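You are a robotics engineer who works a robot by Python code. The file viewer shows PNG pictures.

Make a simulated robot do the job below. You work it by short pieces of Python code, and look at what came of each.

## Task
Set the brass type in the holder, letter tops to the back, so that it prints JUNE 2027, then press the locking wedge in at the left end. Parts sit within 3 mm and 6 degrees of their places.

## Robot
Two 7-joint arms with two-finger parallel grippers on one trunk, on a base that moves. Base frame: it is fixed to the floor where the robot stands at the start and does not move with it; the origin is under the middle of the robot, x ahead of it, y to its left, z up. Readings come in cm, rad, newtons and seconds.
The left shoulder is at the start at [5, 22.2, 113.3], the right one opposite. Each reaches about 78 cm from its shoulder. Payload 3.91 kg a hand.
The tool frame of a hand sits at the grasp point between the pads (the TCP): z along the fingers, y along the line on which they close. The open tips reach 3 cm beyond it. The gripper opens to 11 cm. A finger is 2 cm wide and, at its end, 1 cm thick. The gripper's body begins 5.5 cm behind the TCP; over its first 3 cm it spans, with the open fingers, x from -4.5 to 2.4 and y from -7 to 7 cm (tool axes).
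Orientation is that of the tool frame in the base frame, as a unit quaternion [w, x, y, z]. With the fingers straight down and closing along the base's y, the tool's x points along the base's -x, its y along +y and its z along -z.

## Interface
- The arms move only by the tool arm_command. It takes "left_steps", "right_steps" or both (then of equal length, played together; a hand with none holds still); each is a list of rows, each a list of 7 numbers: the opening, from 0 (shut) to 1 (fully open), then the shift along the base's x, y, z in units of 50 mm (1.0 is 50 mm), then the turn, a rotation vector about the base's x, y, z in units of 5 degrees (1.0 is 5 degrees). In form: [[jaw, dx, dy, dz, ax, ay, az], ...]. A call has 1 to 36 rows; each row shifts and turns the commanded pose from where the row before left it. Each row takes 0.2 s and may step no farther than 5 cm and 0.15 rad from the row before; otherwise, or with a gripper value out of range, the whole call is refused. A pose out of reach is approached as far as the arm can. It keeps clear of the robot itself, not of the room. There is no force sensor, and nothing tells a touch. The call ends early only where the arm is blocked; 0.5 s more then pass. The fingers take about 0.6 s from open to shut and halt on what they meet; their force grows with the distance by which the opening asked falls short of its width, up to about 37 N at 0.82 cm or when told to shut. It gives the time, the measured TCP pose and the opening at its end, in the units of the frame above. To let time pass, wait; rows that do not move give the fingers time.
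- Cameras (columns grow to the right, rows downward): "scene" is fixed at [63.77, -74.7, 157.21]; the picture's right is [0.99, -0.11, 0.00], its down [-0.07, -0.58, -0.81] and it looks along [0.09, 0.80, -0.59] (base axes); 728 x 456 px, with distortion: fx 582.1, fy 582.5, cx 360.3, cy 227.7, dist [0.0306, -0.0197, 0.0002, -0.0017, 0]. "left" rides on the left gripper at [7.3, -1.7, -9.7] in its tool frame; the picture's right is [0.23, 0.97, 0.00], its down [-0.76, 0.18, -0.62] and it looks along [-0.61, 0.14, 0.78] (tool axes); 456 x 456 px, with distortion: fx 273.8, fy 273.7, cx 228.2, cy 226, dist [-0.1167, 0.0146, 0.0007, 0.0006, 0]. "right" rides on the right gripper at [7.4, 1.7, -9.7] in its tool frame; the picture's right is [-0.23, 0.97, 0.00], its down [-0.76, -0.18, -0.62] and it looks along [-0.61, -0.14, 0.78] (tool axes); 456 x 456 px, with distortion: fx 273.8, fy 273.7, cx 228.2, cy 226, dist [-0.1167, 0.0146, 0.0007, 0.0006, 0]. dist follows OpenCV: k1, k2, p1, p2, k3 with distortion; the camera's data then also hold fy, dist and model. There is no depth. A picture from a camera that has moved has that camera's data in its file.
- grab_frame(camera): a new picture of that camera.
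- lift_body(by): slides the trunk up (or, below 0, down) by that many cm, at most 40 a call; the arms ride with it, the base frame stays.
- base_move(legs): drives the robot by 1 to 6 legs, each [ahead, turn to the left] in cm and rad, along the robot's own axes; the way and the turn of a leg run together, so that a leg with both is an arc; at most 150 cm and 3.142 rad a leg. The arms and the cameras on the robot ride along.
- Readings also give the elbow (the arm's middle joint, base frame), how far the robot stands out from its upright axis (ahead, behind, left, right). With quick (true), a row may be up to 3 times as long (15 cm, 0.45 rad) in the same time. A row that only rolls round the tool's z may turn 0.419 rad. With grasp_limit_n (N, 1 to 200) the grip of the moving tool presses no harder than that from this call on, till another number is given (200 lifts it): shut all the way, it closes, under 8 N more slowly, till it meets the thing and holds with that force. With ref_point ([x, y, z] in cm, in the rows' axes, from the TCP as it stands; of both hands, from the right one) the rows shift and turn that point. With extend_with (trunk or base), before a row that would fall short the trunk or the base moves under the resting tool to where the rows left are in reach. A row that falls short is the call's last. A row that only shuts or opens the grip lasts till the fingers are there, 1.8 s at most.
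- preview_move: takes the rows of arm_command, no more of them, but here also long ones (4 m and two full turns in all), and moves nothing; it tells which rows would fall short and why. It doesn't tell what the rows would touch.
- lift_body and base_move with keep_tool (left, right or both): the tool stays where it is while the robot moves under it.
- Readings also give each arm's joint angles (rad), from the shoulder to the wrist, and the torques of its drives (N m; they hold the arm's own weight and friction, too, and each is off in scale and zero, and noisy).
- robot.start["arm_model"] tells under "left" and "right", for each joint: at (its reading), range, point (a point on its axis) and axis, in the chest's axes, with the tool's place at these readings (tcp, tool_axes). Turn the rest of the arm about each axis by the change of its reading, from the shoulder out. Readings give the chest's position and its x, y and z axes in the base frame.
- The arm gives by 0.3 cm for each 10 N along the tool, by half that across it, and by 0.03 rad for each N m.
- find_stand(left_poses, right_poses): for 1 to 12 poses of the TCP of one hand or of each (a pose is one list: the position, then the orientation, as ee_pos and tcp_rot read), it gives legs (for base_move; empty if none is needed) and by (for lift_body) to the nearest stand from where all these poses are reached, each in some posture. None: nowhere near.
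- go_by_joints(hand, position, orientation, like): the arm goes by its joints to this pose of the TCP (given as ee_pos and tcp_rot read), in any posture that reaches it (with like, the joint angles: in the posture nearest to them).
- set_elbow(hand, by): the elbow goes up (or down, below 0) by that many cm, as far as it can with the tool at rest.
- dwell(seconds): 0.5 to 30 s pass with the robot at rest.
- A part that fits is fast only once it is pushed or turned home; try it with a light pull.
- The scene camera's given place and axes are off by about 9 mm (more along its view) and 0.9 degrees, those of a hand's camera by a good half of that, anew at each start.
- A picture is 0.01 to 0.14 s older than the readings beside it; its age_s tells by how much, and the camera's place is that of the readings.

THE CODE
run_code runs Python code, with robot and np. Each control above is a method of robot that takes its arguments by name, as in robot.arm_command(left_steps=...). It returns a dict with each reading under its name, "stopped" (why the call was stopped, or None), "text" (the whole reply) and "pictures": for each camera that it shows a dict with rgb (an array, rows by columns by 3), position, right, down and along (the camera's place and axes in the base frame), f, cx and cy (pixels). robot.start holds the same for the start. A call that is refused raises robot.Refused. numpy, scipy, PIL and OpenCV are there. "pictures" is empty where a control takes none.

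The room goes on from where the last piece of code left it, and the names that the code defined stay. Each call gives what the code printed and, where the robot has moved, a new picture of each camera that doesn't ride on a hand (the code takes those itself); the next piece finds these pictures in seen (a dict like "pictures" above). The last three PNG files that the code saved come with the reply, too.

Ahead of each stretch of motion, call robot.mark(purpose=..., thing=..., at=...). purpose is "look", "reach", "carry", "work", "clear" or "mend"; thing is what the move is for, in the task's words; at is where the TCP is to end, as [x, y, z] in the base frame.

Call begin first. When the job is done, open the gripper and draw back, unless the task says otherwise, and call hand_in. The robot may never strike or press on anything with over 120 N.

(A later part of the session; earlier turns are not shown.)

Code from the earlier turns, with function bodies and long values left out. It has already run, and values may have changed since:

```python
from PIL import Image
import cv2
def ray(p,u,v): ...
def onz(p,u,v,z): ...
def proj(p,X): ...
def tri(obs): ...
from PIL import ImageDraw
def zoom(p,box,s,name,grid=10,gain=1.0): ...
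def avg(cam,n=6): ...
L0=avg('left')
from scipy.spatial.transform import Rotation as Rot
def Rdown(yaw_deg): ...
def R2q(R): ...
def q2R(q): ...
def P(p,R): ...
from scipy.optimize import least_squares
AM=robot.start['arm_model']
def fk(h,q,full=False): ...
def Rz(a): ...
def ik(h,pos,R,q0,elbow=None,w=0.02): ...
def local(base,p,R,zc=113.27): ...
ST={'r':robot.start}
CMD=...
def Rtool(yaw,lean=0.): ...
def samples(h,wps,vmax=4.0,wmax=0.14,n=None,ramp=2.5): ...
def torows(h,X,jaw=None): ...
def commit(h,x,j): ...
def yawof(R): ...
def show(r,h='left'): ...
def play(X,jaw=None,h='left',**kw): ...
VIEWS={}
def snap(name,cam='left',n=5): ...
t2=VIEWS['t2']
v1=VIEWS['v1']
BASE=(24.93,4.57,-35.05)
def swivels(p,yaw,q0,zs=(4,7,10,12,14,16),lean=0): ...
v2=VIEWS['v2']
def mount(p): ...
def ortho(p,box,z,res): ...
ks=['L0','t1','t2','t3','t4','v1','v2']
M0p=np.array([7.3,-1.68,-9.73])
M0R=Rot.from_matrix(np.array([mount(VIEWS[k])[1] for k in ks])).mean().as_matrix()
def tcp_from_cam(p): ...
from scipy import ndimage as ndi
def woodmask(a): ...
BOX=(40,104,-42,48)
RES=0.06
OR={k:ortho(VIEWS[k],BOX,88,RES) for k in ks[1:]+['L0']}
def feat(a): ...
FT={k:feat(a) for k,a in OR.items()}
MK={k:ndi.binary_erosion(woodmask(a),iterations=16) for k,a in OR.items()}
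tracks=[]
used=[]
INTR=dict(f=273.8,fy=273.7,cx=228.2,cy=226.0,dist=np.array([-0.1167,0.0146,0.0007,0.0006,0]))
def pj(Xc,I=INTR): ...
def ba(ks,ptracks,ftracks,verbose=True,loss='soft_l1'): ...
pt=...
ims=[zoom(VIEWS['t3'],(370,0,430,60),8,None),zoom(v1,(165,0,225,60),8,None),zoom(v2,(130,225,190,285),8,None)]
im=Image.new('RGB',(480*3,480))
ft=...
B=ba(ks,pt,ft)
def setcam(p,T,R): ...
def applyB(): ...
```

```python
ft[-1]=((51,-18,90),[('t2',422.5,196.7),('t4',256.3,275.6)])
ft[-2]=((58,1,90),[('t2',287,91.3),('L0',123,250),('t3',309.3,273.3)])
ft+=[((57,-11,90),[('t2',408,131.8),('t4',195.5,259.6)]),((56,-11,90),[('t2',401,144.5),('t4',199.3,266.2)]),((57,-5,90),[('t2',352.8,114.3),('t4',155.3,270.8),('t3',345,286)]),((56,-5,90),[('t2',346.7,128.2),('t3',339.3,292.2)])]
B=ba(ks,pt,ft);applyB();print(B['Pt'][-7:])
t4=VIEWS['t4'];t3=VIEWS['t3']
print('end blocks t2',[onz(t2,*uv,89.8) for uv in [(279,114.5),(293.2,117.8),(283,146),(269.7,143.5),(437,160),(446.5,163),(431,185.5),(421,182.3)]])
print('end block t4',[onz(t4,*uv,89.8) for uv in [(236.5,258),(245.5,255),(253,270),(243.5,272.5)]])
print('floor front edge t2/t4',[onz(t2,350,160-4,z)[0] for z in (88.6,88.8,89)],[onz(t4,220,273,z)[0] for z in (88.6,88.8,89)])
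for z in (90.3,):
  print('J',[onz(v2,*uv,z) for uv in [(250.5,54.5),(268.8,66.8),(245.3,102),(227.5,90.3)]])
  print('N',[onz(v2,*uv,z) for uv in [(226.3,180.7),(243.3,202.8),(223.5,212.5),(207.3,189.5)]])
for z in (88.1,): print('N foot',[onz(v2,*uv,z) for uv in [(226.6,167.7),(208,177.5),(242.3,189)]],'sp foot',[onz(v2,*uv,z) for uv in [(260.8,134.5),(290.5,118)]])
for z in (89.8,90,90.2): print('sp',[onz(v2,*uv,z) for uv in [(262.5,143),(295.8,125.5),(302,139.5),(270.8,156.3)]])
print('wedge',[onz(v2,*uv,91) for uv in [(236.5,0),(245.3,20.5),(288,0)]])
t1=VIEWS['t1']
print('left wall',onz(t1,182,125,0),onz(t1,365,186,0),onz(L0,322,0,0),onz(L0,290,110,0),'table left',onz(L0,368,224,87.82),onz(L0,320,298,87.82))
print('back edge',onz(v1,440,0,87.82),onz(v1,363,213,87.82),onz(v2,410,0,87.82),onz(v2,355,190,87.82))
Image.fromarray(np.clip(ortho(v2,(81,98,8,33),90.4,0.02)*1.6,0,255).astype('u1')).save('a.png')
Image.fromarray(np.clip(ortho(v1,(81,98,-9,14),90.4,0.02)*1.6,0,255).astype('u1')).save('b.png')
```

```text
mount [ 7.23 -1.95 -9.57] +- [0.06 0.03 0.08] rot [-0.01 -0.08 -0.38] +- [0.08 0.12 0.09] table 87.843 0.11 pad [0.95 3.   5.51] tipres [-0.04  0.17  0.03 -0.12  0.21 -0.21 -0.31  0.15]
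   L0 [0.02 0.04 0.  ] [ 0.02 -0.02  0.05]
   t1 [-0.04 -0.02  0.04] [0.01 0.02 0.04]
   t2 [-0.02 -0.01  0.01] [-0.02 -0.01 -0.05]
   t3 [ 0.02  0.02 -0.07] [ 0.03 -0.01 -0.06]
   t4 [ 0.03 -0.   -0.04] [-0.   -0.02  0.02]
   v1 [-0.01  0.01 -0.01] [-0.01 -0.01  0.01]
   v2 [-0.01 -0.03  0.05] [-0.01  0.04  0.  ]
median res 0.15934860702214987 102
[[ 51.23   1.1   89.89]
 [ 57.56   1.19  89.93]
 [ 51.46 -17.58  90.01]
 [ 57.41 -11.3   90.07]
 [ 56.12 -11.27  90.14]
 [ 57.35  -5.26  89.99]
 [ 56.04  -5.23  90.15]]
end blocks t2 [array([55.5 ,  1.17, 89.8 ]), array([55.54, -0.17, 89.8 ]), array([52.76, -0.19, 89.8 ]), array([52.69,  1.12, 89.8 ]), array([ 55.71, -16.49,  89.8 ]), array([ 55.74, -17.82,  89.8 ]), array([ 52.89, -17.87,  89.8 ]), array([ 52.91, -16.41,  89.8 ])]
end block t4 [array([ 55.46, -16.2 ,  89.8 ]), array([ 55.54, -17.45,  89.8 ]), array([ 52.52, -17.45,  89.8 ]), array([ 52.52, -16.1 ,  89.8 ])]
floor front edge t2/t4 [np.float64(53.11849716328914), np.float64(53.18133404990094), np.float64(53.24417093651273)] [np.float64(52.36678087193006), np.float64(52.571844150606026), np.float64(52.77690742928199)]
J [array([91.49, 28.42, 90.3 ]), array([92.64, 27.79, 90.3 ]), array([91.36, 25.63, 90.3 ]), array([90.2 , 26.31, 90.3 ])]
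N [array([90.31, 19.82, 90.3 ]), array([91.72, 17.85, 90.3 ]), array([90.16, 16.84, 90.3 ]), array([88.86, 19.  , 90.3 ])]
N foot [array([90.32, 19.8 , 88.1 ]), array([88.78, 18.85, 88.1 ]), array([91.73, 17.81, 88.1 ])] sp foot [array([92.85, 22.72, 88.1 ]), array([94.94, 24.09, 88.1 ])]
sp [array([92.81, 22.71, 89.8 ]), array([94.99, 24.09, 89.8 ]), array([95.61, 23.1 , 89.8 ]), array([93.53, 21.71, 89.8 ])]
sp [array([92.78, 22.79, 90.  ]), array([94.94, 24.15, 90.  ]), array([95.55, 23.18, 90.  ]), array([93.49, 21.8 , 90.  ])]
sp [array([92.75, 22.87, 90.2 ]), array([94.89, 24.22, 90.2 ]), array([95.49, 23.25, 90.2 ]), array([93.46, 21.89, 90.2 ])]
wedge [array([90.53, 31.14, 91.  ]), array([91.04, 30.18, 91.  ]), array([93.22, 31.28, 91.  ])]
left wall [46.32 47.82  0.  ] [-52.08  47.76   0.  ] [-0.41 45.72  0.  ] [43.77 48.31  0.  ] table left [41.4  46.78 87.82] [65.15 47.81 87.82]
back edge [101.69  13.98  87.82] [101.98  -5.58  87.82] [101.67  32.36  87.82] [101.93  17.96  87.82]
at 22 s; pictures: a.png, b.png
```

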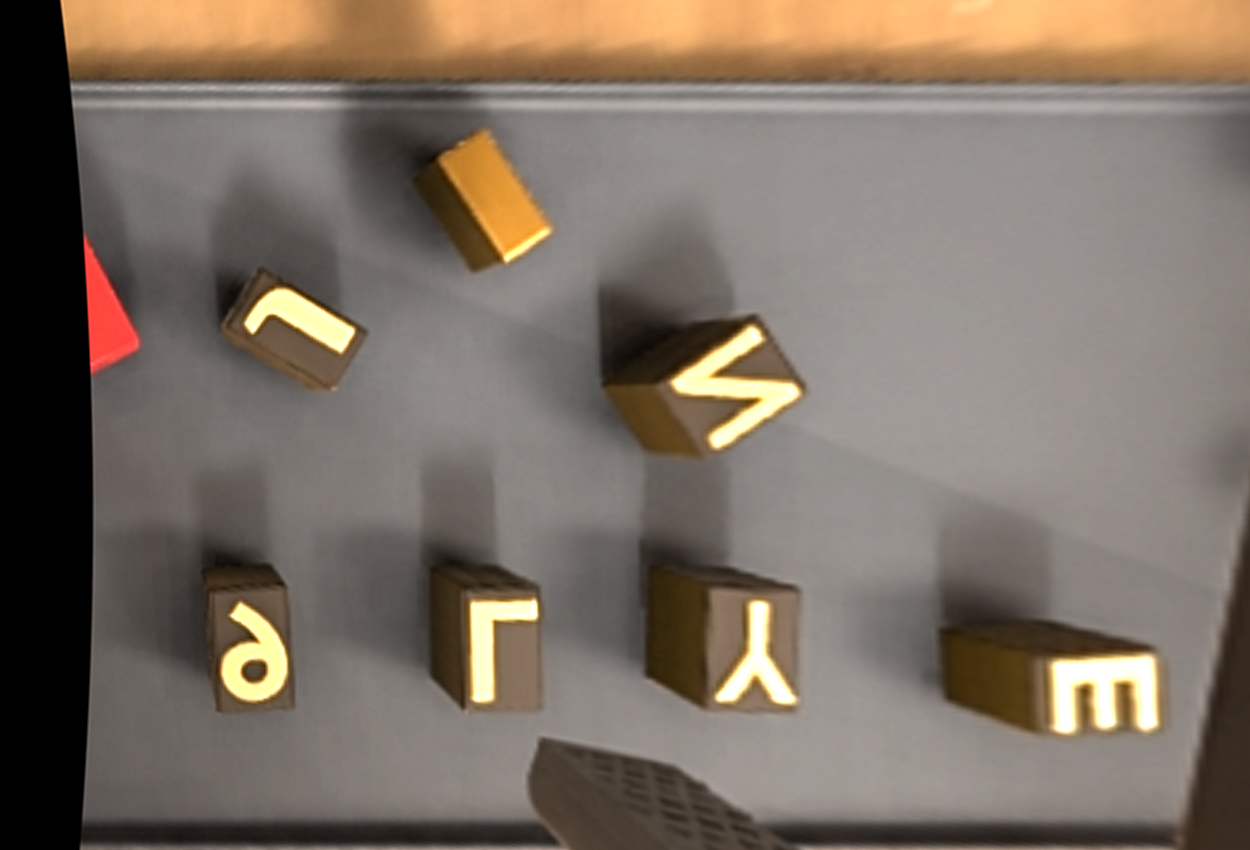

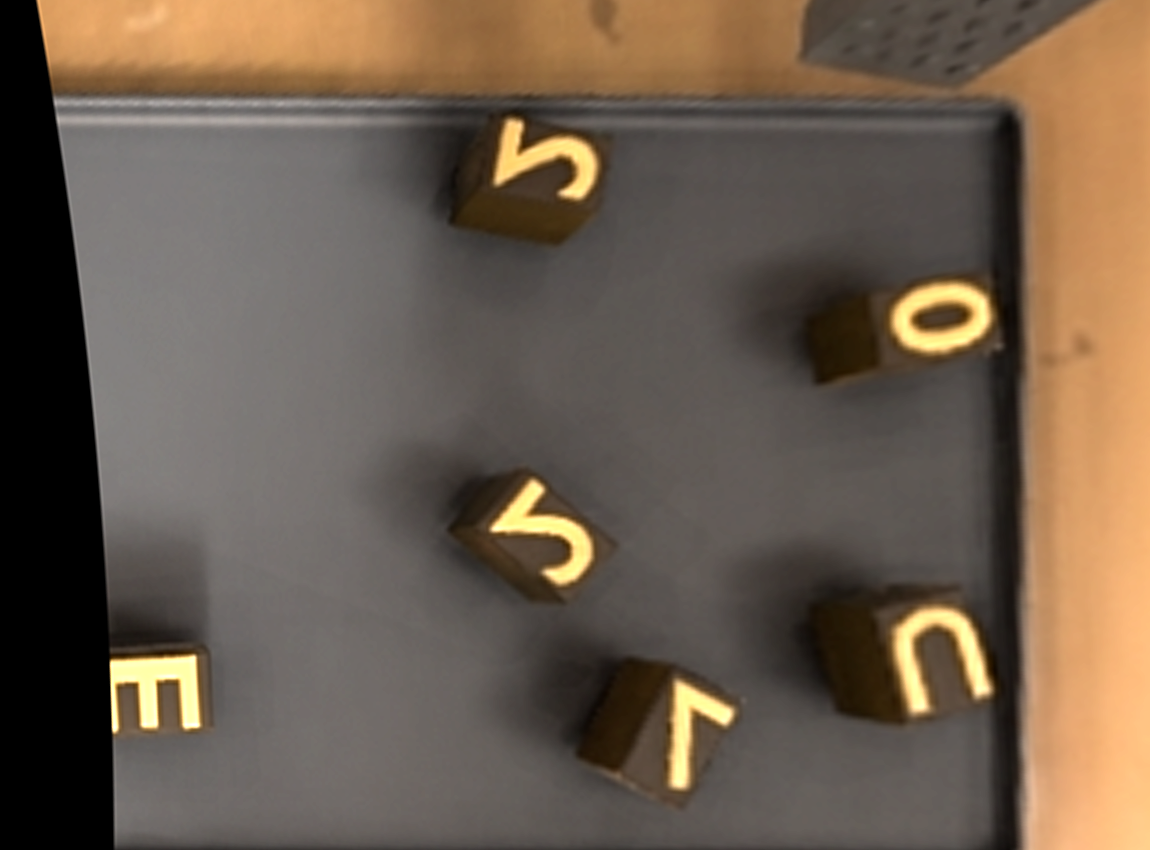

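```python
def pv(X,h='left'):
    rows=torows(h,X)
    if len(rows)>36:
        idx=np.unique(np.linspace(0,len(X)-1,36).round().astype(int));rows=torows(h,X[idx])
    return robot.preview_move(**{h+'_steps':rows})['text']
qn=np.array(ST['r']['left_joint angles'])
X=samples('left',[(91.4,27,96,149),(91.42,27.04,92.5,149)])
print(pv(X))
def best(p,yaw,zc,lean=0,base=BASE):
    pl,Rl=local(base,p,Rtool(yaw,lean),zc);rg=np.array(AM['left']['range']);out=[]
    for ez in (-8,25):
        def f(q):
            pp,Rt,pts=fk('left',q,True)
            return np.r_[pp-pl,30*Rot.from_matrix(Rt@Rl.T).as_rotvec(),.02*(pts[3][2]-ez),.002*(q-qn)]
        lo=rg[:,0]+.02;hi=rg[:,1]-.02;lo[6]=-9;hi[6]=9
        s=least_squares(f,qn,bounds=(lo,hi));pts=fk('left',s.x,True)[2]
        out.append('q%s e%.2f el%s'%(s.x,np.linalg.norm(s.fun[:6]),(Rz(base[2])@pts[3]+[base[0],base[1],zc]).round(1)))
    return ' | '.join(out)
SORTS={'J':((91.42,27.04),239),'U':((84.95,-4.3),190),'N':((90.27,18.4),123),'E':((84.15,11.05),92),'sp':((94.2,22.95),212.5),'2A':((87.3,3.3),229),'0':((91.6,-4.6),100),'2B':((94.7,3.4),258),'7':((83.2,0.6),-32),'w':((91.9,31.5),207)}
for zc in (113.3,121):
  print(zc)
  for n,(xy,th) in SORTS.items(): print(n,best((*xy,92.6),th-90,zc))
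  for y in (-15.6,-1): print('hold',best((54.1,y,93.5),-90,zc))
```

```text
every row is in reach
113.3
J q[ 0.71  1.17 -0.35  1.23 -2.    1.82  3.02] e0.00 el[ 65.   36.8 105.3] | q[ 2.22  1.25 -2.55  1.23 -1.27  1.32  3.05] e0.00 el[ 65.4  37.5 118.2]
U q[ 1.2   0.64 -0.97  1.27 -1.98  1.82  2.84] e0.00 el[ 70.5  19.9 105.3] | q[ 2.04  0.5  -2.55  1.27 -0.88  1.08  2.74] e0.00 el[ 69.4  16.7 124. ]
N q[ 0.89  1.09 -0.6   1.33 -1.95  1.82  1.23] e0.00 el[ 66.8  34.  105.3] | q[ 2.17  1.09 -2.55  1.33 -1.19  1.24  1.23] e0.00 el[ 67.3  33.6 120.3]
E q[ 0.92  1.08 -0.74  1.62 -1.86  1.81  1.02] e0.00 el[ 67.1  33.5 105.3] | q[ 2.22  1.03 -2.55  1.62 -1.24  1.18  1.01] e0.00 el[ 67.5  32.3 121.9]
sp q[ 0.94  1.03 -0.51  1.06 -2.1   1.83  2.54] e0.00 el[ 67.7  32.4 105.3] | q[ 2.08  1.06 -2.55  1.06 -1.09  1.26  2.55] e0.00 el[ 68.1  32.5 119.5]
2A q[ 1.13  0.82 -0.9   1.33 -1.95  1.82  3.4 ] e0.00 el[ 70.   25.5 105.3] | q[ 2.08  0.71 -2.55  1.33 -1.    1.12  3.33] e0.00 el[ 69.7  23.  123.3]
0 q[ 1.22  0.4  -0.63  0.8  -2.39  1.84  0.9 ] e0.00 el[ 69.7  13.1 105.3] | q[ 1.86  0.39 -2.55  0.8  -0.73  1.23  0.9 ] e0.01 el[ 70.   12.7 119.8]
2B q[ 1.19  0.55 -0.58  0.8  -2.37  1.84  3.51] e0.00 el[ 70.4  17.7 105.3] | q[ 1.88  0.56 -2.55  0.8  -0.78  1.24  3.52] e0.01 el[ 70.8  17.6 119.6]
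7 q[ 1.13  0.83 -0.96  1.49 -1.89  1.81  5.3 ] e0.00 el[ 70.   25.5 105.3] | q[ 2.13  0.68 -2.55  1.49 -1.03  1.07  5.22] e0.00 el[ 69.3  22.3 124.6]
w q[ 0.64  1.19 -0.23  1.14 -2.04  1.82  2.32] e0.00 el[ 64.4  37.6 105.3] | q[ 2.24  1.31 -2.55  1.14 -1.28  1.35  2.37] e0.01 el[ 64.6  38.7 117.4]
hold q[ 1.28  0.26 -1.3   1.89 -1.79  1.84  0.6 ] e0.00 el[ 68.2   8.5 105.3] | q[ 2.5  -0.25 -2.55  1.89 -0.31  0.61 -0.08] e0.00 el[ 52.    2.3 135.1]
hold q[ 1.2   0.71 -1.24  2.43 -1.7   1.83  0.7 ] e0.00 el[ 70.5  21.7 105.3] | q[ 2.53  0.24 -2.55  2.43 -1.1   0.57  0.48] e0.00 el[ 60.   14.3 136.3]
121
J q[ 0.68  1.21 -0.62  1.17 -1.86  1.54  3.04] e0.00 el[ 64.5  37.4 113. ] | q[ 1.97  1.2  -2.55  1.17 -1.17  1.1   3.01] e0.00 el[ 66.9  35.7 124.1]
U q[ 1.21  0.68 -1.27  1.21 -1.86  1.54  2.86] e0.00 el[ 70.5  20.6 113. ] | q[ 1.87  0.48 -2.55  1.21 -0.92  0.95  2.74] e0.01 el[ 70.5  15.2 127.3]
N q[ 0.88  1.13 -0.88  1.28 -1.85  1.54  1.24] e0.00 el[ 66.4  34.6 113. ] | q[ 1.96  1.05 -2.55  1.28 -1.16  1.04  1.21] e0.00 el[ 68.8  31.8 125.4]
E q[ 0.92  1.11 -1.    1.57 -1.84  1.54  1.03] e0.00 el[ 66.8  34.1 113. ] | q[ 2.01  0.99 -2.55  1.57 -1.28  0.99  1.02] e0.00 el[ 69.1  30.3 126.9]
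sp q[ 0.94  1.08 -0.84  1.   -1.89  1.54  2.57] e0.00 el[ 67.3  33.2 113. ] | q[ 1.86  1.02 -2.55  1.   -0.99  1.08  2.51] e0.01 el[ 69.4  30.7 124.2]
2A q[ 1.14  0.86 -1.19  1.28 -1.85  1.54  3.41] e0.00 el[ 69.8  26.2 113. ] | q[ 1.9   0.68 -2.55  1.28 -1.02  0.97  3.33] e0.01 el[ 70.9  21.3 127.1]
0 q[ 1.24  0.47 -1.09  0.71 -2.01  1.55  0.96] e0.00 el[ 70.   14.5 113. ] | q[ 1.69  0.36 -2.55  0.71 -0.72  1.12  0.87] e0.02 el[ 70.3  11.4 122.8]
2B q[ 1.21  0.62 -1.04  0.72 -2.    1.55  3.57] e0.00 el[ 70.5  19.1 113. ] | q[ 1.7   0.52 -2.55  0.72 -0.74  1.12  3.48] e0.01 el[ 71.3  16.2 122.8]
7 q[ 1.15  0.86 -1.24  1.44 -1.84  1.54  5.31] e0.00 el[ 69.8  26.1 113. ] | q[ 1.94  0.65 -2.55  1.44 -1.09  0.92  5.24] e0.00 el[ 70.7  20.6 128.3]
w q[ 0.6   1.23 -0.5   1.08 -1.87  1.54  2.35] e0.00 el[ 63.9  38.3 113. ] | q[ 1.96  1.25 -2.55  1.08 -1.15  1.12  2.32] e0.00 el[ 66.1  36.9 123.4]
hold q[ 1.29  0.3  -1.56  1.85 -1.85  1.57  0.59] e0.00 el[ 68.5   9.4 113. ] | q[ 2.21 -0.23 -2.55  1.85 -0.75  0.51  0.27] e0.00 el[ 56.9  -0.4 136.9]
hold q[ 1.22  0.75 -1.59  2.37 -1.93  1.58  0.66] e0.00 el[ 70.4  22.8 113. ] | q[ 2.17  0.26 -2.55  2.37 -1.67  0.63  0.9 ] e0.01 el[ 66.   10.9 135.9]
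at 22 s; pictures: scene
```

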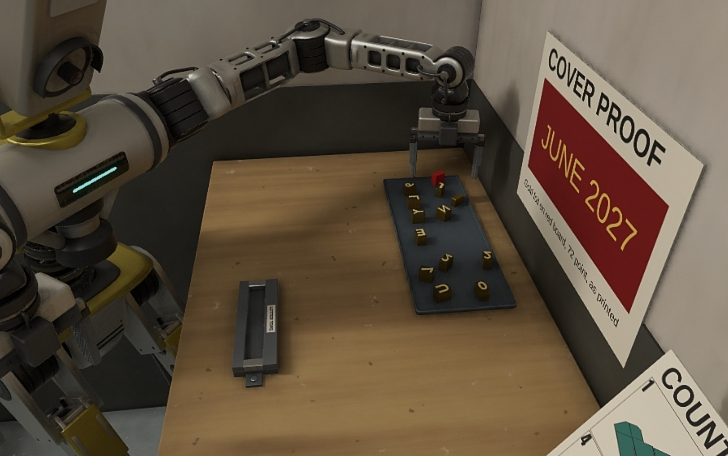

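```python
def look(name,n=5):
    p=snap(name,'left',n);p['raw']=tcp_from_cam(p);p['q']=ST['r']['left_joint angles'];setcam(p,*p['raw'])
    print('cam-tcp',p['T'],'yaw %.2f'%yawof(p['R']),'tilt',np.degrees(Rot.from_matrix(p['R']@Rdown(yawof(p['R'])).T).as_rotvec()));return p
def draw(p,box,s,name,lines=(),gain=1.5,grid=10):
    im=zoom(p,box,s,None,grid=grid,gain=gain);d=ImageDraw.Draw(im)
    for L,col in lines:
        L=np.array(L,float);L=np.concatenate([np.linspace(L[i],L[i+1],8) for i in range(len(L)-1)])
        uv=(proj(p,L)-[box[0],box[1]]+.5)*s;d.line([tuple(a) for a in uv],fill=col)
    if name: im.save(name)
    return im
def rect(c,th,l,w,z):
    a=np.radians(th);u=np.array([np.cos(a),np.sin(a)]);v=np.array([-u[1],u[0]])
    return [[*(np.array(c[:2])+su*l/2*u+sv*w/2*v),z] for su,sv in [(1,1),(1,-1),(-1,-1),(-1,1),(1,1)]]
def pads(p,w=None,dz=0):
    w=p['w'] if w is None else w
    return [([p['T']+p['R']@np.array([x,s*w/2,z])+[0,0,dz] for x,z in [(.95,1),(.95,3),(-.95,3),(-.95,1)]],'cyan') for s in(1,-1)]
robot.mark(purpose='reach',thing='brass type J',at=[91.4,27.0,92.5])
X=samples('left',[(91.35,26.95,95,147)])
r=play(X,jaw=np.linspace(1,.32,len(X)-2).tolist()+[.32,.32])
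p=look('J1')
draw(p,(150,110,330,290),6,'a.png',[(rect((91.42,27.04),239,2.5,1.32,90.3),'lime')]+pads(p))
zoom(p,(0,0,456,300),3,'b.png',grid=20,gain=1.2)
```

```text
t 25.3 stopped None left tcp [91.41, 27.0, 94.81] cmd [91.35 26.95 95.  ] yaw 146.90 rot err [-0.08  0.14 -0.1 ] w 3.48
   q [2.283, 1.26, -2.536, 1.23, -1.283, 1.384, 3.018] elbow [65.12, 37.94, 118.69] chest [24.93, 4.57, 113.28] tq [7.63, -7.03, 5.38, -1.01, -0.1, 0.06, -0.14]
cam-tcp [91.54 27.26 94.81] yaw 147.07 tilt [-0.    0.05  0.  ]
at 25 s; pictures: scene, a.png, b.png
```

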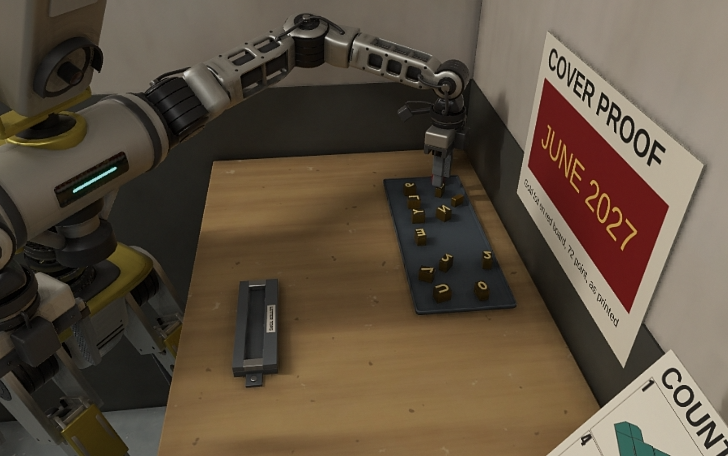

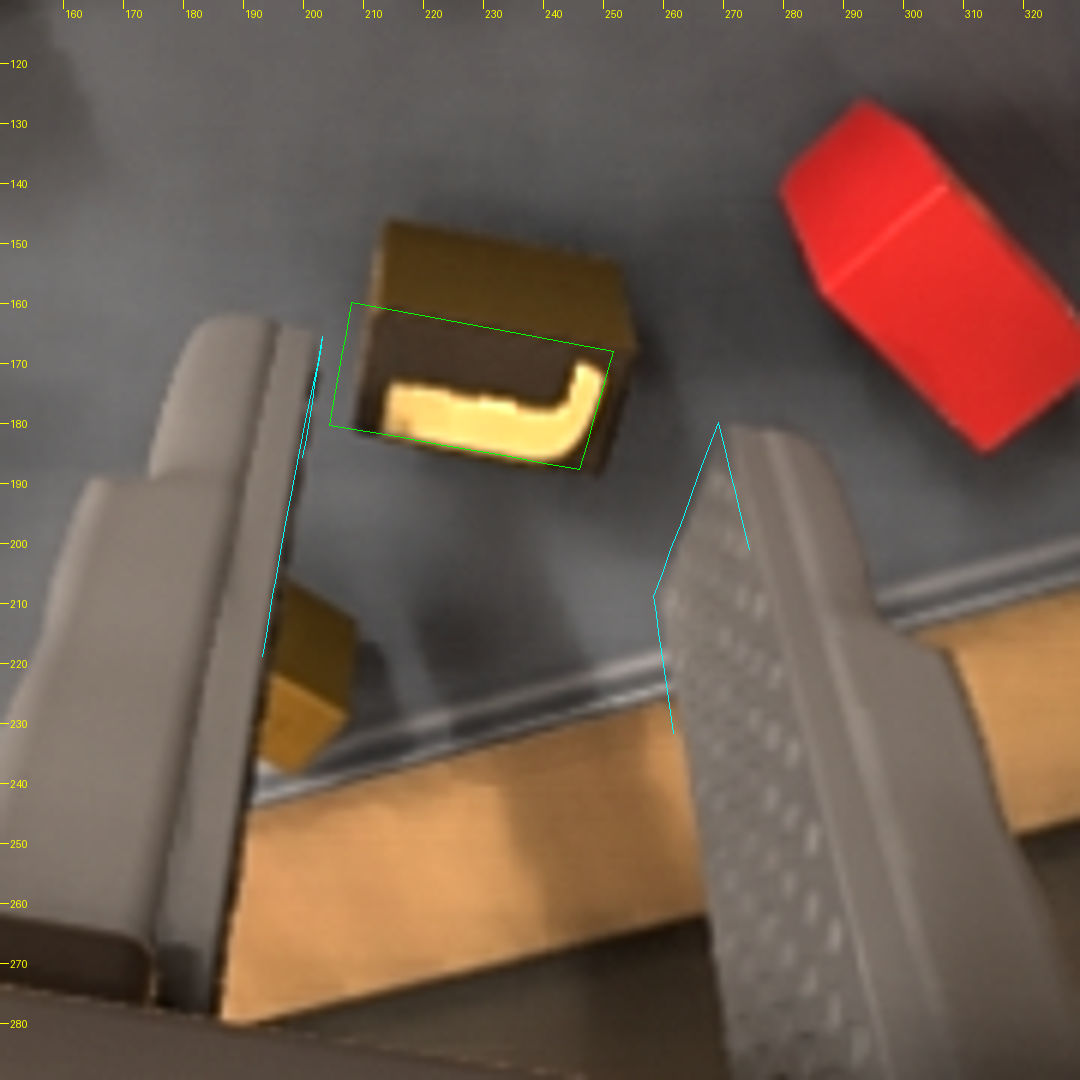

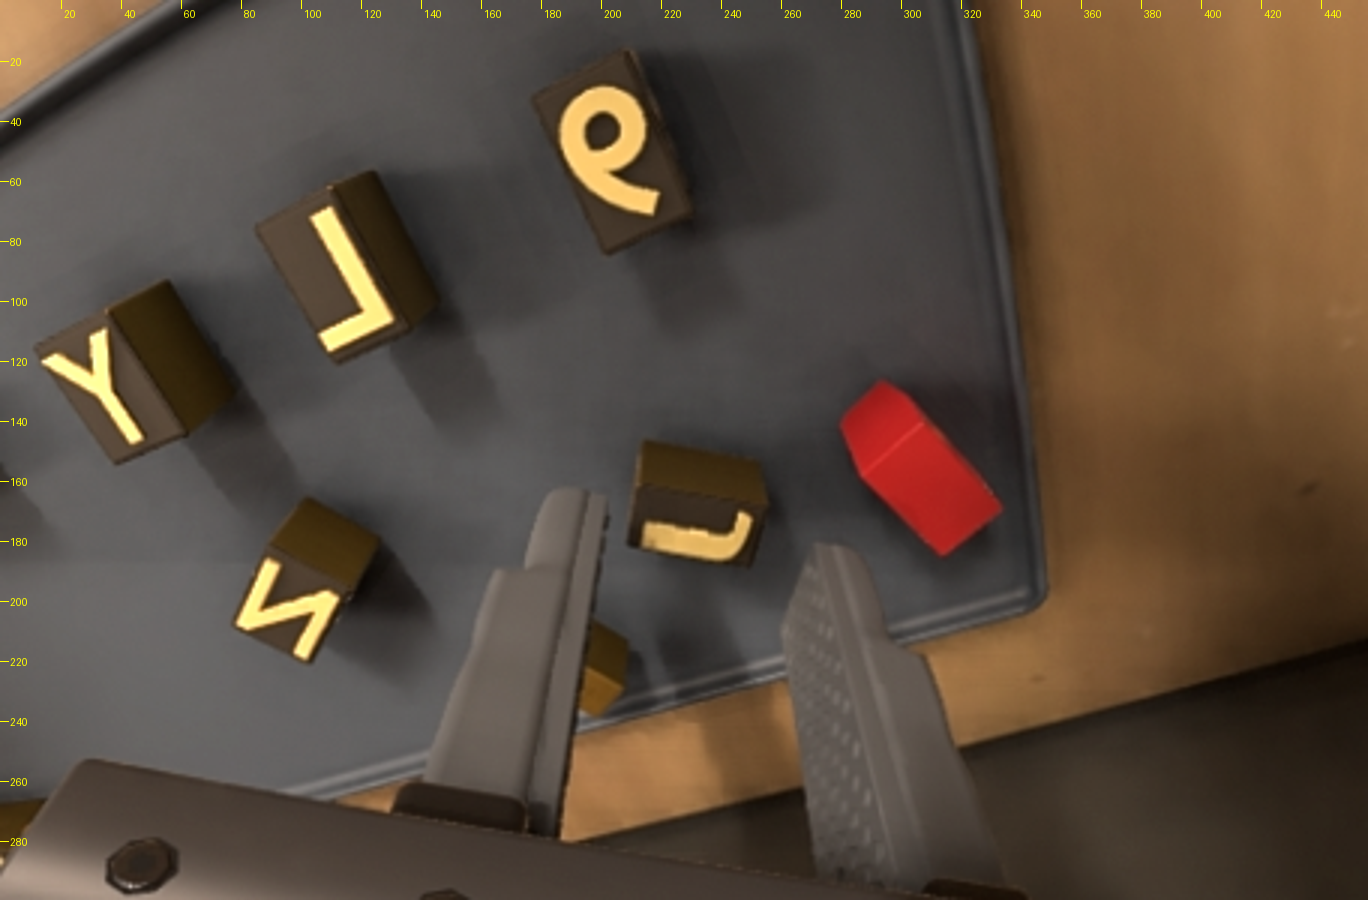

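```python
def tray_(u,v):
    q=dict(INTR,position=B['mp'],right=B['mR'][:,0],down=B['mR'][:,1],along=B['mR'][:,2]);return ray(q,u,v)
def intool(u,v,zt):
    o,d=tray_(u,v);return o+d*(zt-o[2])/d[2]
for zt in (4.5,4.6,4.7):
    C=np.array([intool(*uv,zt) for uv in [(211,160.3),(255.5,167.8),(249,188.3),(208.7,181.3)]])
    print(zt,C[:,:2].round(2).tolist(),C.mean(0),np.linalg.norm(C[0]-C[1]),np.degrees(np.arctan2((C[1]-C[0]+C[2]-C[3])[0],(C[1]-C[0]+C[2]-C[3])[1])))
for zt in (6.6,6.8,7.0): print('foot',zt,intool(213.3,145.8,zt),intool(252.3,153,zt))
J1=VIEWS['J1']
ft+=[((84,23,90.5),[('v2',*proj(v2,[85.95,23.4-0.05,90.45])[0]),('J1',130.5,106)])][:0]
a=zoom(J1,(70,50,150,130),8,None);b=zoom(v2,(120,105,200,185),8,None);c=zoom(J1,(60,155,140,235),8,None);d=zoom(J1,(265,115,345,195),8,None,gain=1.3)
im=Image.new('RGB',(1280,1280));im.paste(a,(0,0));im.paste(b,(640,0));im.paste(c,(0,640));im.paste(d,(640,640));im.save('a.png')
```

```text
4.5 [[0.62, -1.36], [0.76, 1.18], [-0.63, 1.19], [-0.72, -1.23]] [ 0.01 -0.05  4.5 ] 2.540037780916105 2.64177970737734
4.6 [[0.57, -1.35], [0.71, 1.2], [-0.68, 1.21], [-0.77, -1.22]] [-0.04 -0.04  4.6 ] 2.558095236515072 2.6417797073773444
4.7 [[0.53, -1.35], [0.66, 1.22], [-0.74, 1.24], [-0.83, -1.22]] [-0.09 -0.03  4.7 ] 2.5761526921140407 2.6417797073773372
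foot 6.6 [ 0.62 -1.33  6.6 ] [0.73 1.15 6.6 ]
foot 6.8 [ 0.54 -1.32  6.8 ] [0.65 1.19 6.8 ]
foot 7.0 [ 0.46 -1.31  7.  ] [0.57 1.23 7.  ]
at 25 s; pictures: a.png
```

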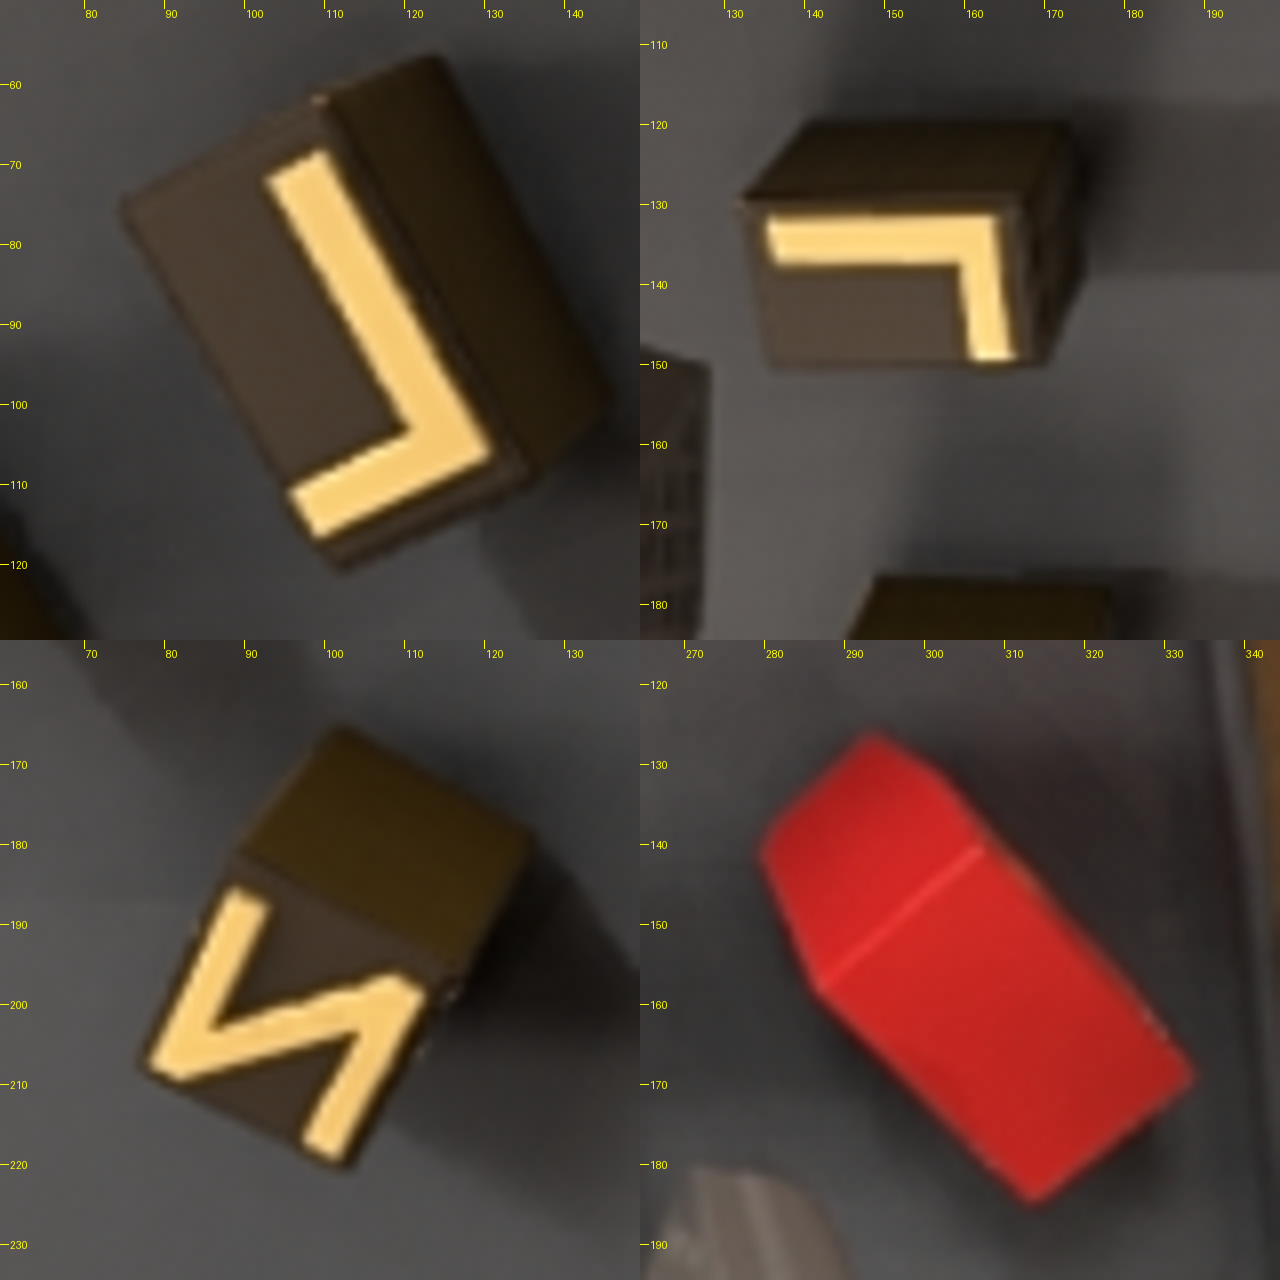

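```python
def close(force=12,h='left'):
    r=robot.arm_command(left_steps=[[0,0,0,0,0,0,0]],grasp_limit_n=force);CMD[h]['jaw']=0.;show(r);return r
X=samples('left',[(91.35,26.95,92.7,148.5)],vmax=1.0,ramp=1.5)
r=play(X)
r=close(12)
p=look('J2')
draw(p,(170,140,300,260),8,'a.png',pads(p))
```

```text
t 25.7 stopped None left tcp [91.31, 27.16, 94.54] cmd [91.35 26.95 92.7 ] yaw 146.90 rot err [-0.08  0.14 -1.6 ] w 3.48
   q [2.278, 1.26, -2.536, 1.23, -1.281, 1.379, 3.018] elbow [65.27, 37.82, 118.59] chest [24.93, 4.57, 113.28] tq [7.17, -7.2, 5.18, -1.43, -0.01, -0.09, -0.16]
t 27.9 stopped None left tcp [91.31, 27.16, 94.54] cmd [91.35 26.95 92.7 ] yaw 146.90 rot err [-0.08  0.14 -1.6 ] w 0.0
   q [2.278, 1.26, -2.536, 1.23, -1.281, 1.379, 3.018] elbow [65.27, 37.82, 118.59] chest [24.93, 4.57, 113.28] tq [7.62, -7.14, 5.25, -1.19, -0.02, -0.01, -0.16]
cam-tcp [91.59 27.14 94.73] yaw 146.96 tilt [-0.03  0.11  0.  ]
at 28 s; pictures: scene, a.png
```

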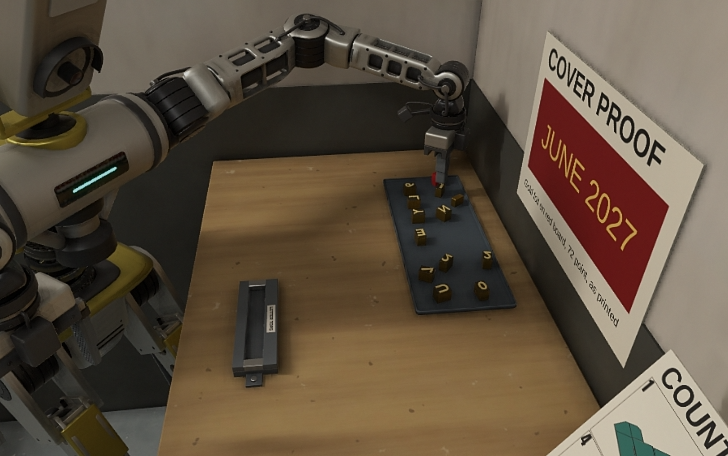

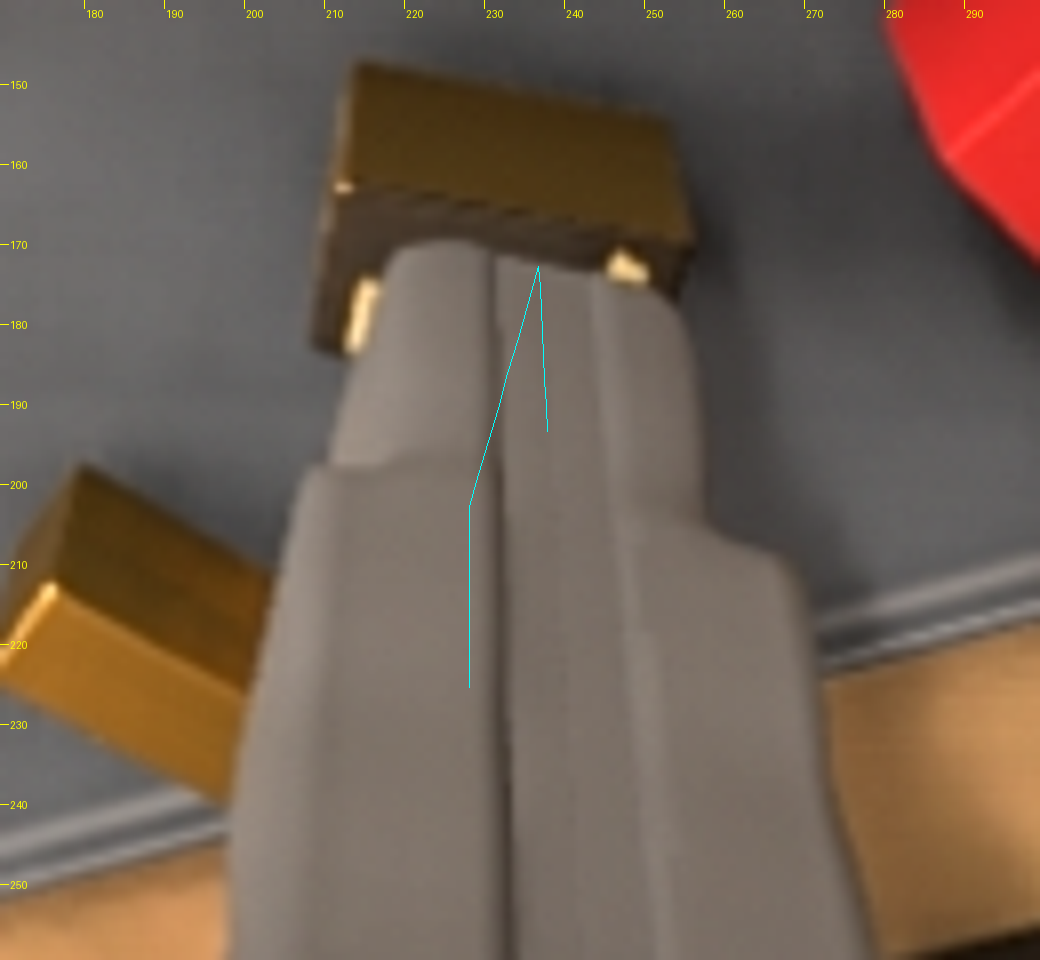

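```python
print(r['text'])
CMD['left'].update(p=np.array([91.35,26.95,94.7]),yaw=147.0,R=Rtool(147.0))
for y in (147,146.3,145.5):
    X=samples('left',[(91.35,26.95,92.7,y)],vmax=1.0,ramp=1.5);print(y,len(X),pv(X))
J2=VIEWS['J2']
for zt in (4.2,4.3,4.4): print(zt,intool(211.3,162.5,zt),intool(256.3,170,zt),intool(214,147,zt+2.15),intool(253.2,154.5,zt+2.15))
```

```text
time: 27.9
left_ee_pos: [91.31, 27.16, 94.54]
left_tcp_rot: [-0.001, 0.285, 0.959, -0.001]
left_gripper_width: 0.0
left_joint angles: [2.278, 1.26, -2.536, 1.23, -1.281, 1.379, 3.018]
left_joint torques: [7.62, -7.14, 5.25, -1.19, -0.02, -0.01, -0.16]
left_elbow: [65.27, 37.82, 118.59]
right_ee_pos: [33.93, -31.04, 105.95]
right_tcp_rot: [0.0, 0.301, 0.954, 0.0]
right_gripper_width: 10.98
right_joint angles: [1.833, 1.208, -1.344, 2.368, -1.157, 1.826, -1.916]
right_joint torques: [7.77, -1.71, 4.69, -2.18, 0.11, 0.25, 0.05]
right_elbow: [10.35, -45.3, 116.84]
left joints allow a turn about the tool's z of: [5.934, 0.0]
trunk travel left (down, up): [-37.5, 10.8]
robot x, y, heading: [25.07, 4.6, -0.615]
stands out: [46.1, 29.3, 62.2, 55.5]
chest position: [24.93, 4.57, 113.28]
chest axes: [[0.8188, -0.5741, 0.0], [0.5741, 0.8188, 0.0], [0.0, 0.0, 1.0]]
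147 4 every row is in reach
146.3 4 every row is in reach
145.5 4 every row is in reach
4.2 [ 0.64 -1.33  4.2 ] [0.77 1.19 4.2 ] [ 0.66 -1.28  6.35] [0.75 1.19 6.35]
4.3 [ 0.59 -1.33  4.3 ] [0.73 1.22 4.3 ] [ 0.62 -1.27  6.45] [0.7  1.21 6.45]
4.4 [ 0.54 -1.32  4.4 ] [0.68 1.24 4.4 ] [ 0.58 -1.27  6.55] [0.66 1.23 6.55]
at 28 s; pictures: scene
```

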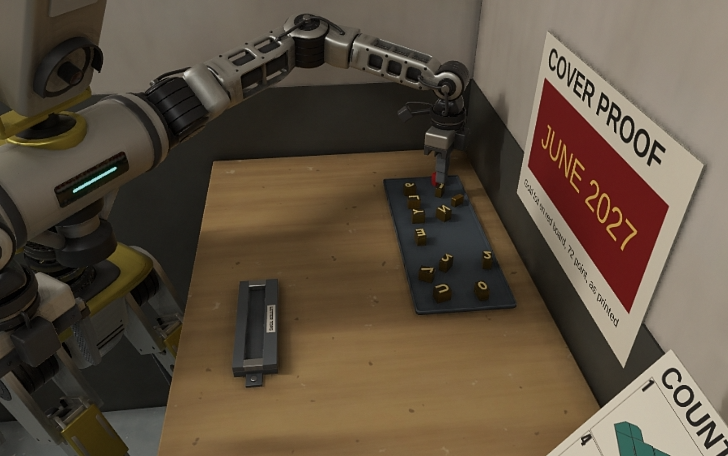

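```python
def extra(r):
    for l in r['text'].split('\n'):
        if not l.startswith(('time','left_','right_','trunk travel','robot x','stands out','chest')): print('  !!',l)
def play(X,jaw=None,h='left',pre=None,**kw):
    rows=torows(h,X,jaw)
    if pre is not None: rows=[[pre,0,0,0,0,0,0]]+rows;X=np.r_[[np.r_[CMD[h]['p'],CMD[h]['yaw'],CMD[h].get('lean',0)]],X]
    for i in range(0,len(rows),36):
        r=robot.arm_command(**{h+'_steps':rows[i:i+36]},**kw)
        k=min(i+36,len(rows))-1;commit(h,X[k],rows[k][0]);extra(r)
        bad=r['stopped'] or np.linalg.norm(np.array(r[h+'_ee_pos'])-CMD[h]['p'])>0.7
        if bad: break
    show(r,h)
    if bad: raise RuntimeError('fell short')
    return r
robot.mark(purpose='mend',thing='brass type J',at=[91.4,27.0,92.6])
X=samples('left',[(91.35,26.95,92.65,146.0)],vmax=1.0,ramp=1.5)
r=play(X,jaw=.32,pre=.32)
p=look('J3')
draw(p,(170,140,300,260),8,'a.png',pads(p))
```

```text
!! left joints allow a turn about the tool's z of: [5.934, 0.0]
t 29.6 stopped None left tcp [91.44, 27.09, 92.39] cmd [91.35 26.95 92.65] yaw 145.81 rot err [ 0.    0.   -0.19] w 3.49
   q [2.14, 1.279, -2.423, 1.22, -1.312, 1.347, 3.0] elbow [65.38, 37.94, 117.46] chest [24.93, 4.57, 113.35] tq [8.35, -5.32, 4.94, -1.02, -0.07, 0.0, -0.15]
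cam-tcp [91.75 27.18 92.54] yaw 145.95 tilt [ 0.01 -0.    0.  ]
at 30 s; pictures: scene, a.png
```

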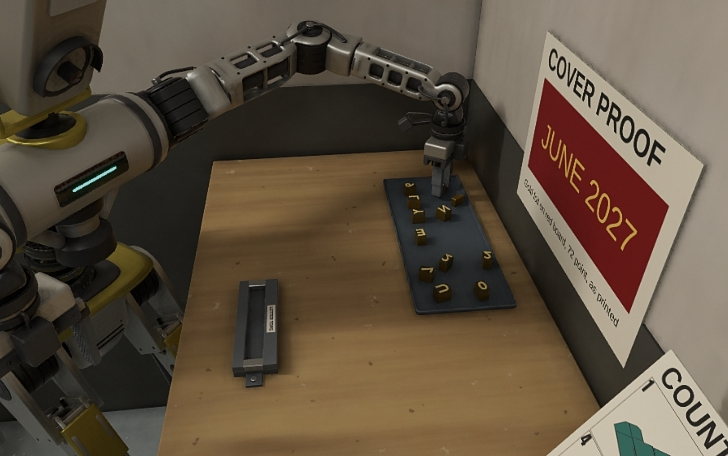

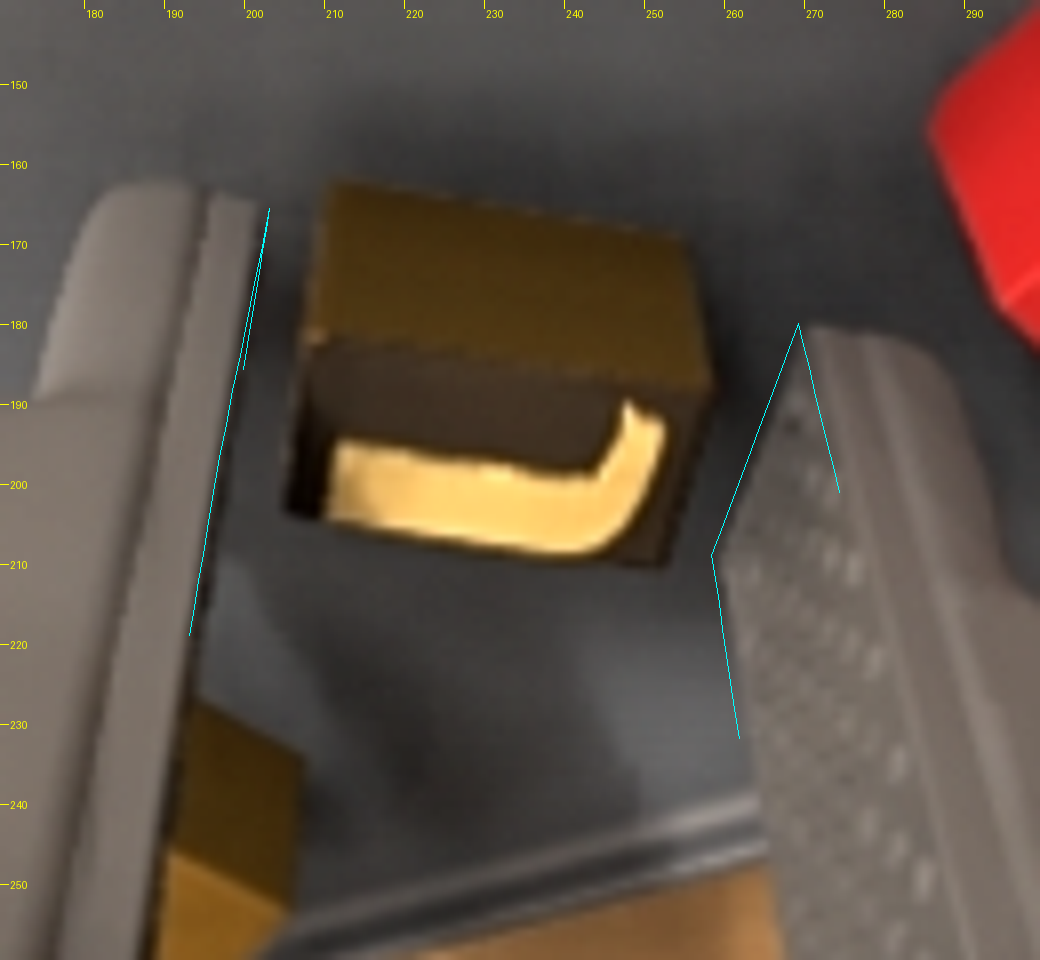

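```python
for zt in (2.1,2.2,2.3): print(zt,intool(208,181.3,zt),intool(258.5,187.8,zt),intool(210.7,162.2,zt+2.15),intool(255,169.3,zt+2.15))
robot.mark(purpose='reach',thing='brass type J',at=[91.4,27.0,92.6])
r=close(12)
p=look('J4')
draw(p,(170,140,300,260),8,'a.png',pads(p))
```

```text
2.1 [ 0.63 -1.38  2.1 ] [0.85 1.1  2.1 ] [ 0.62 -1.36  4.25] [0.77 1.12 4.25]
2.2 [ 0.57 -1.38  2.2 ] [0.8  1.13 2.2 ] [ 0.57 -1.36  4.35] [0.73 1.14 4.35]
2.3 [ 0.52 -1.37  2.3 ] [0.74 1.16 2.3 ] [ 0.53 -1.35  4.45] [0.68 1.17 4.45]
t 30.8 stopped None left tcp [91.44, 27.12, 92.4] cmd [91.35 26.95 92.65] yaw 145.81 rot err [-0.03 -0.11 -0.19] w 2.54
   q [2.142, 1.279, -2.423, 1.22, -1.314, 1.347, 3.0] elbow [65.31, 37.87, 117.12] chest [24.93, 4.57, 113.35] tq [7.69, -5.79, 5.32, -1.27, -0.1, -0.03, -0.13]
cam-tcp [91.74 27.21 92.54] yaw 145.96 tilt [ 0.01 -0.01  0.  ]
at 31 s; pictures: scene, a.png
```

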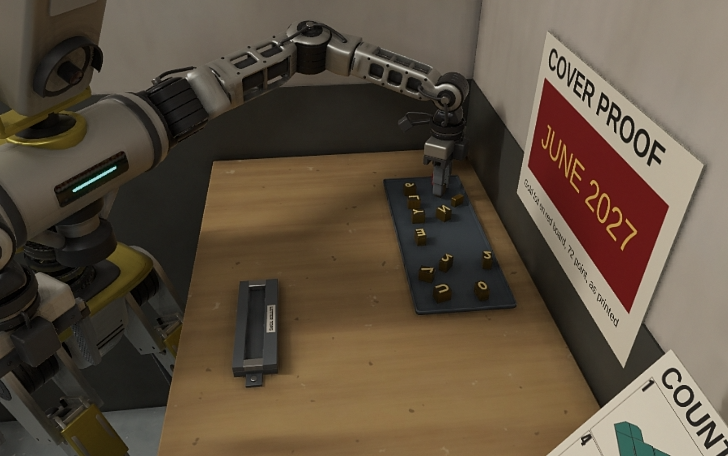

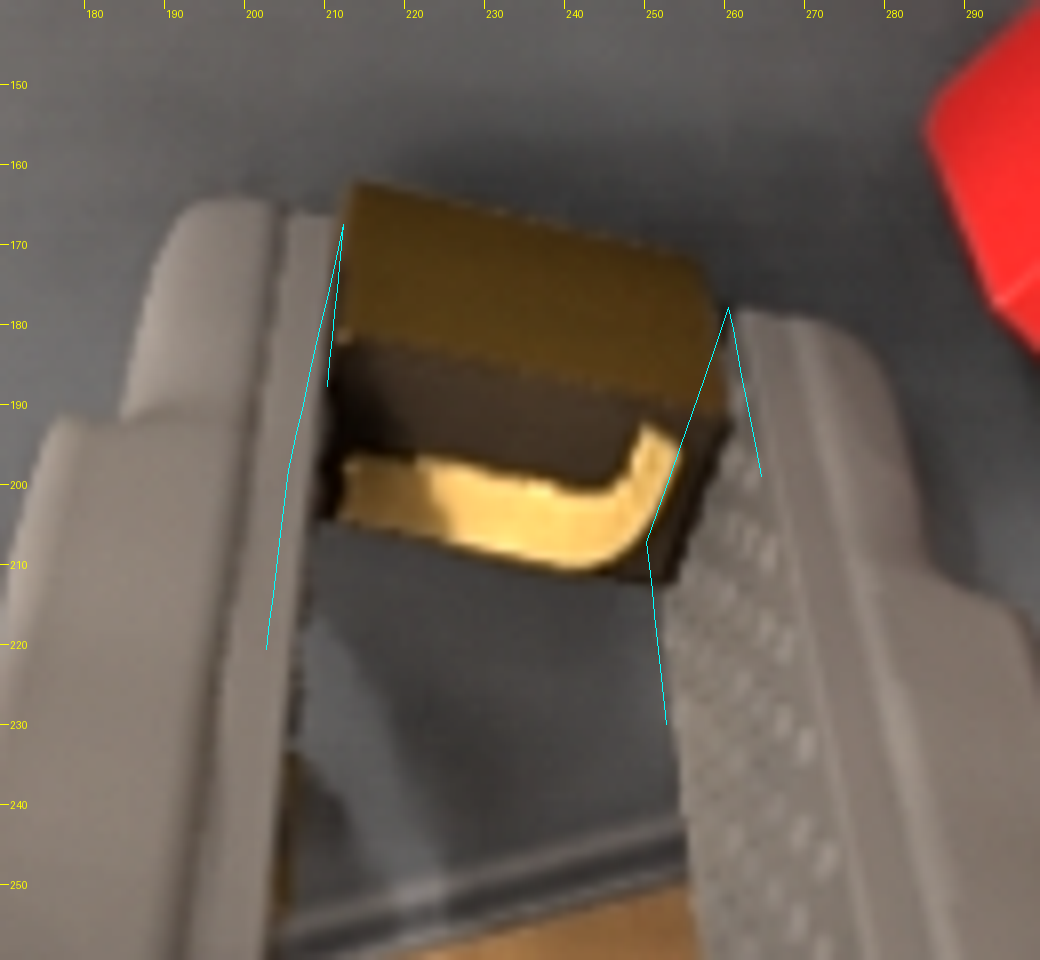

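```python
robot.mark(purpose='carry',thing='brass type J',at=[54.1,-15.6,93.3])
X=samples('left',[(91.3,26.8,96.0,143),(87,16,98.5,85),(62,-11,98.5,-60),(54.1,-15.2,96.0,-89.5)])
print(len(X),pv(X))
r=play(X)
p=look('J5')
zoom(p,(0,0,456,300),3,'b.png',grid=20,gain=1.3)
draw(p,(150,90,320,260),7,'a.png',[([(52.75,-16.25,90),(55.5,-16.25,90),(55.5,-.17,90),(52.75,-.17,90),(52.75,-16.25,90)],'lime')])
```

```text
33 every row is in reach
  !! left joints allow a turn about the tool's z of: [3.491, -2.443]
t 37.9 stopped None left tcp [54.18, -15.02, 95.69] cmd [ 54.1 -15.2  96. ] yaw -89.35 rot err [-0.08 -0.41  0.15] w 0.0
   q [1.843, 0.284, -1.799, 1.911, -1.379, 1.351, 0.628] elbow [68.45, 9.47, 120.77] chest [24.93, 4.57, 113.34] tq [10.48, 1.55, 5.8, -1.0, 0.05, -0.05, -0.1]
cam-tcp [ 54.27 -14.99  95.69] yaw -89.38 tilt [-0.13 -0.49  0.  ]
at 38 s; pictures: scene, b.png, a.png
```

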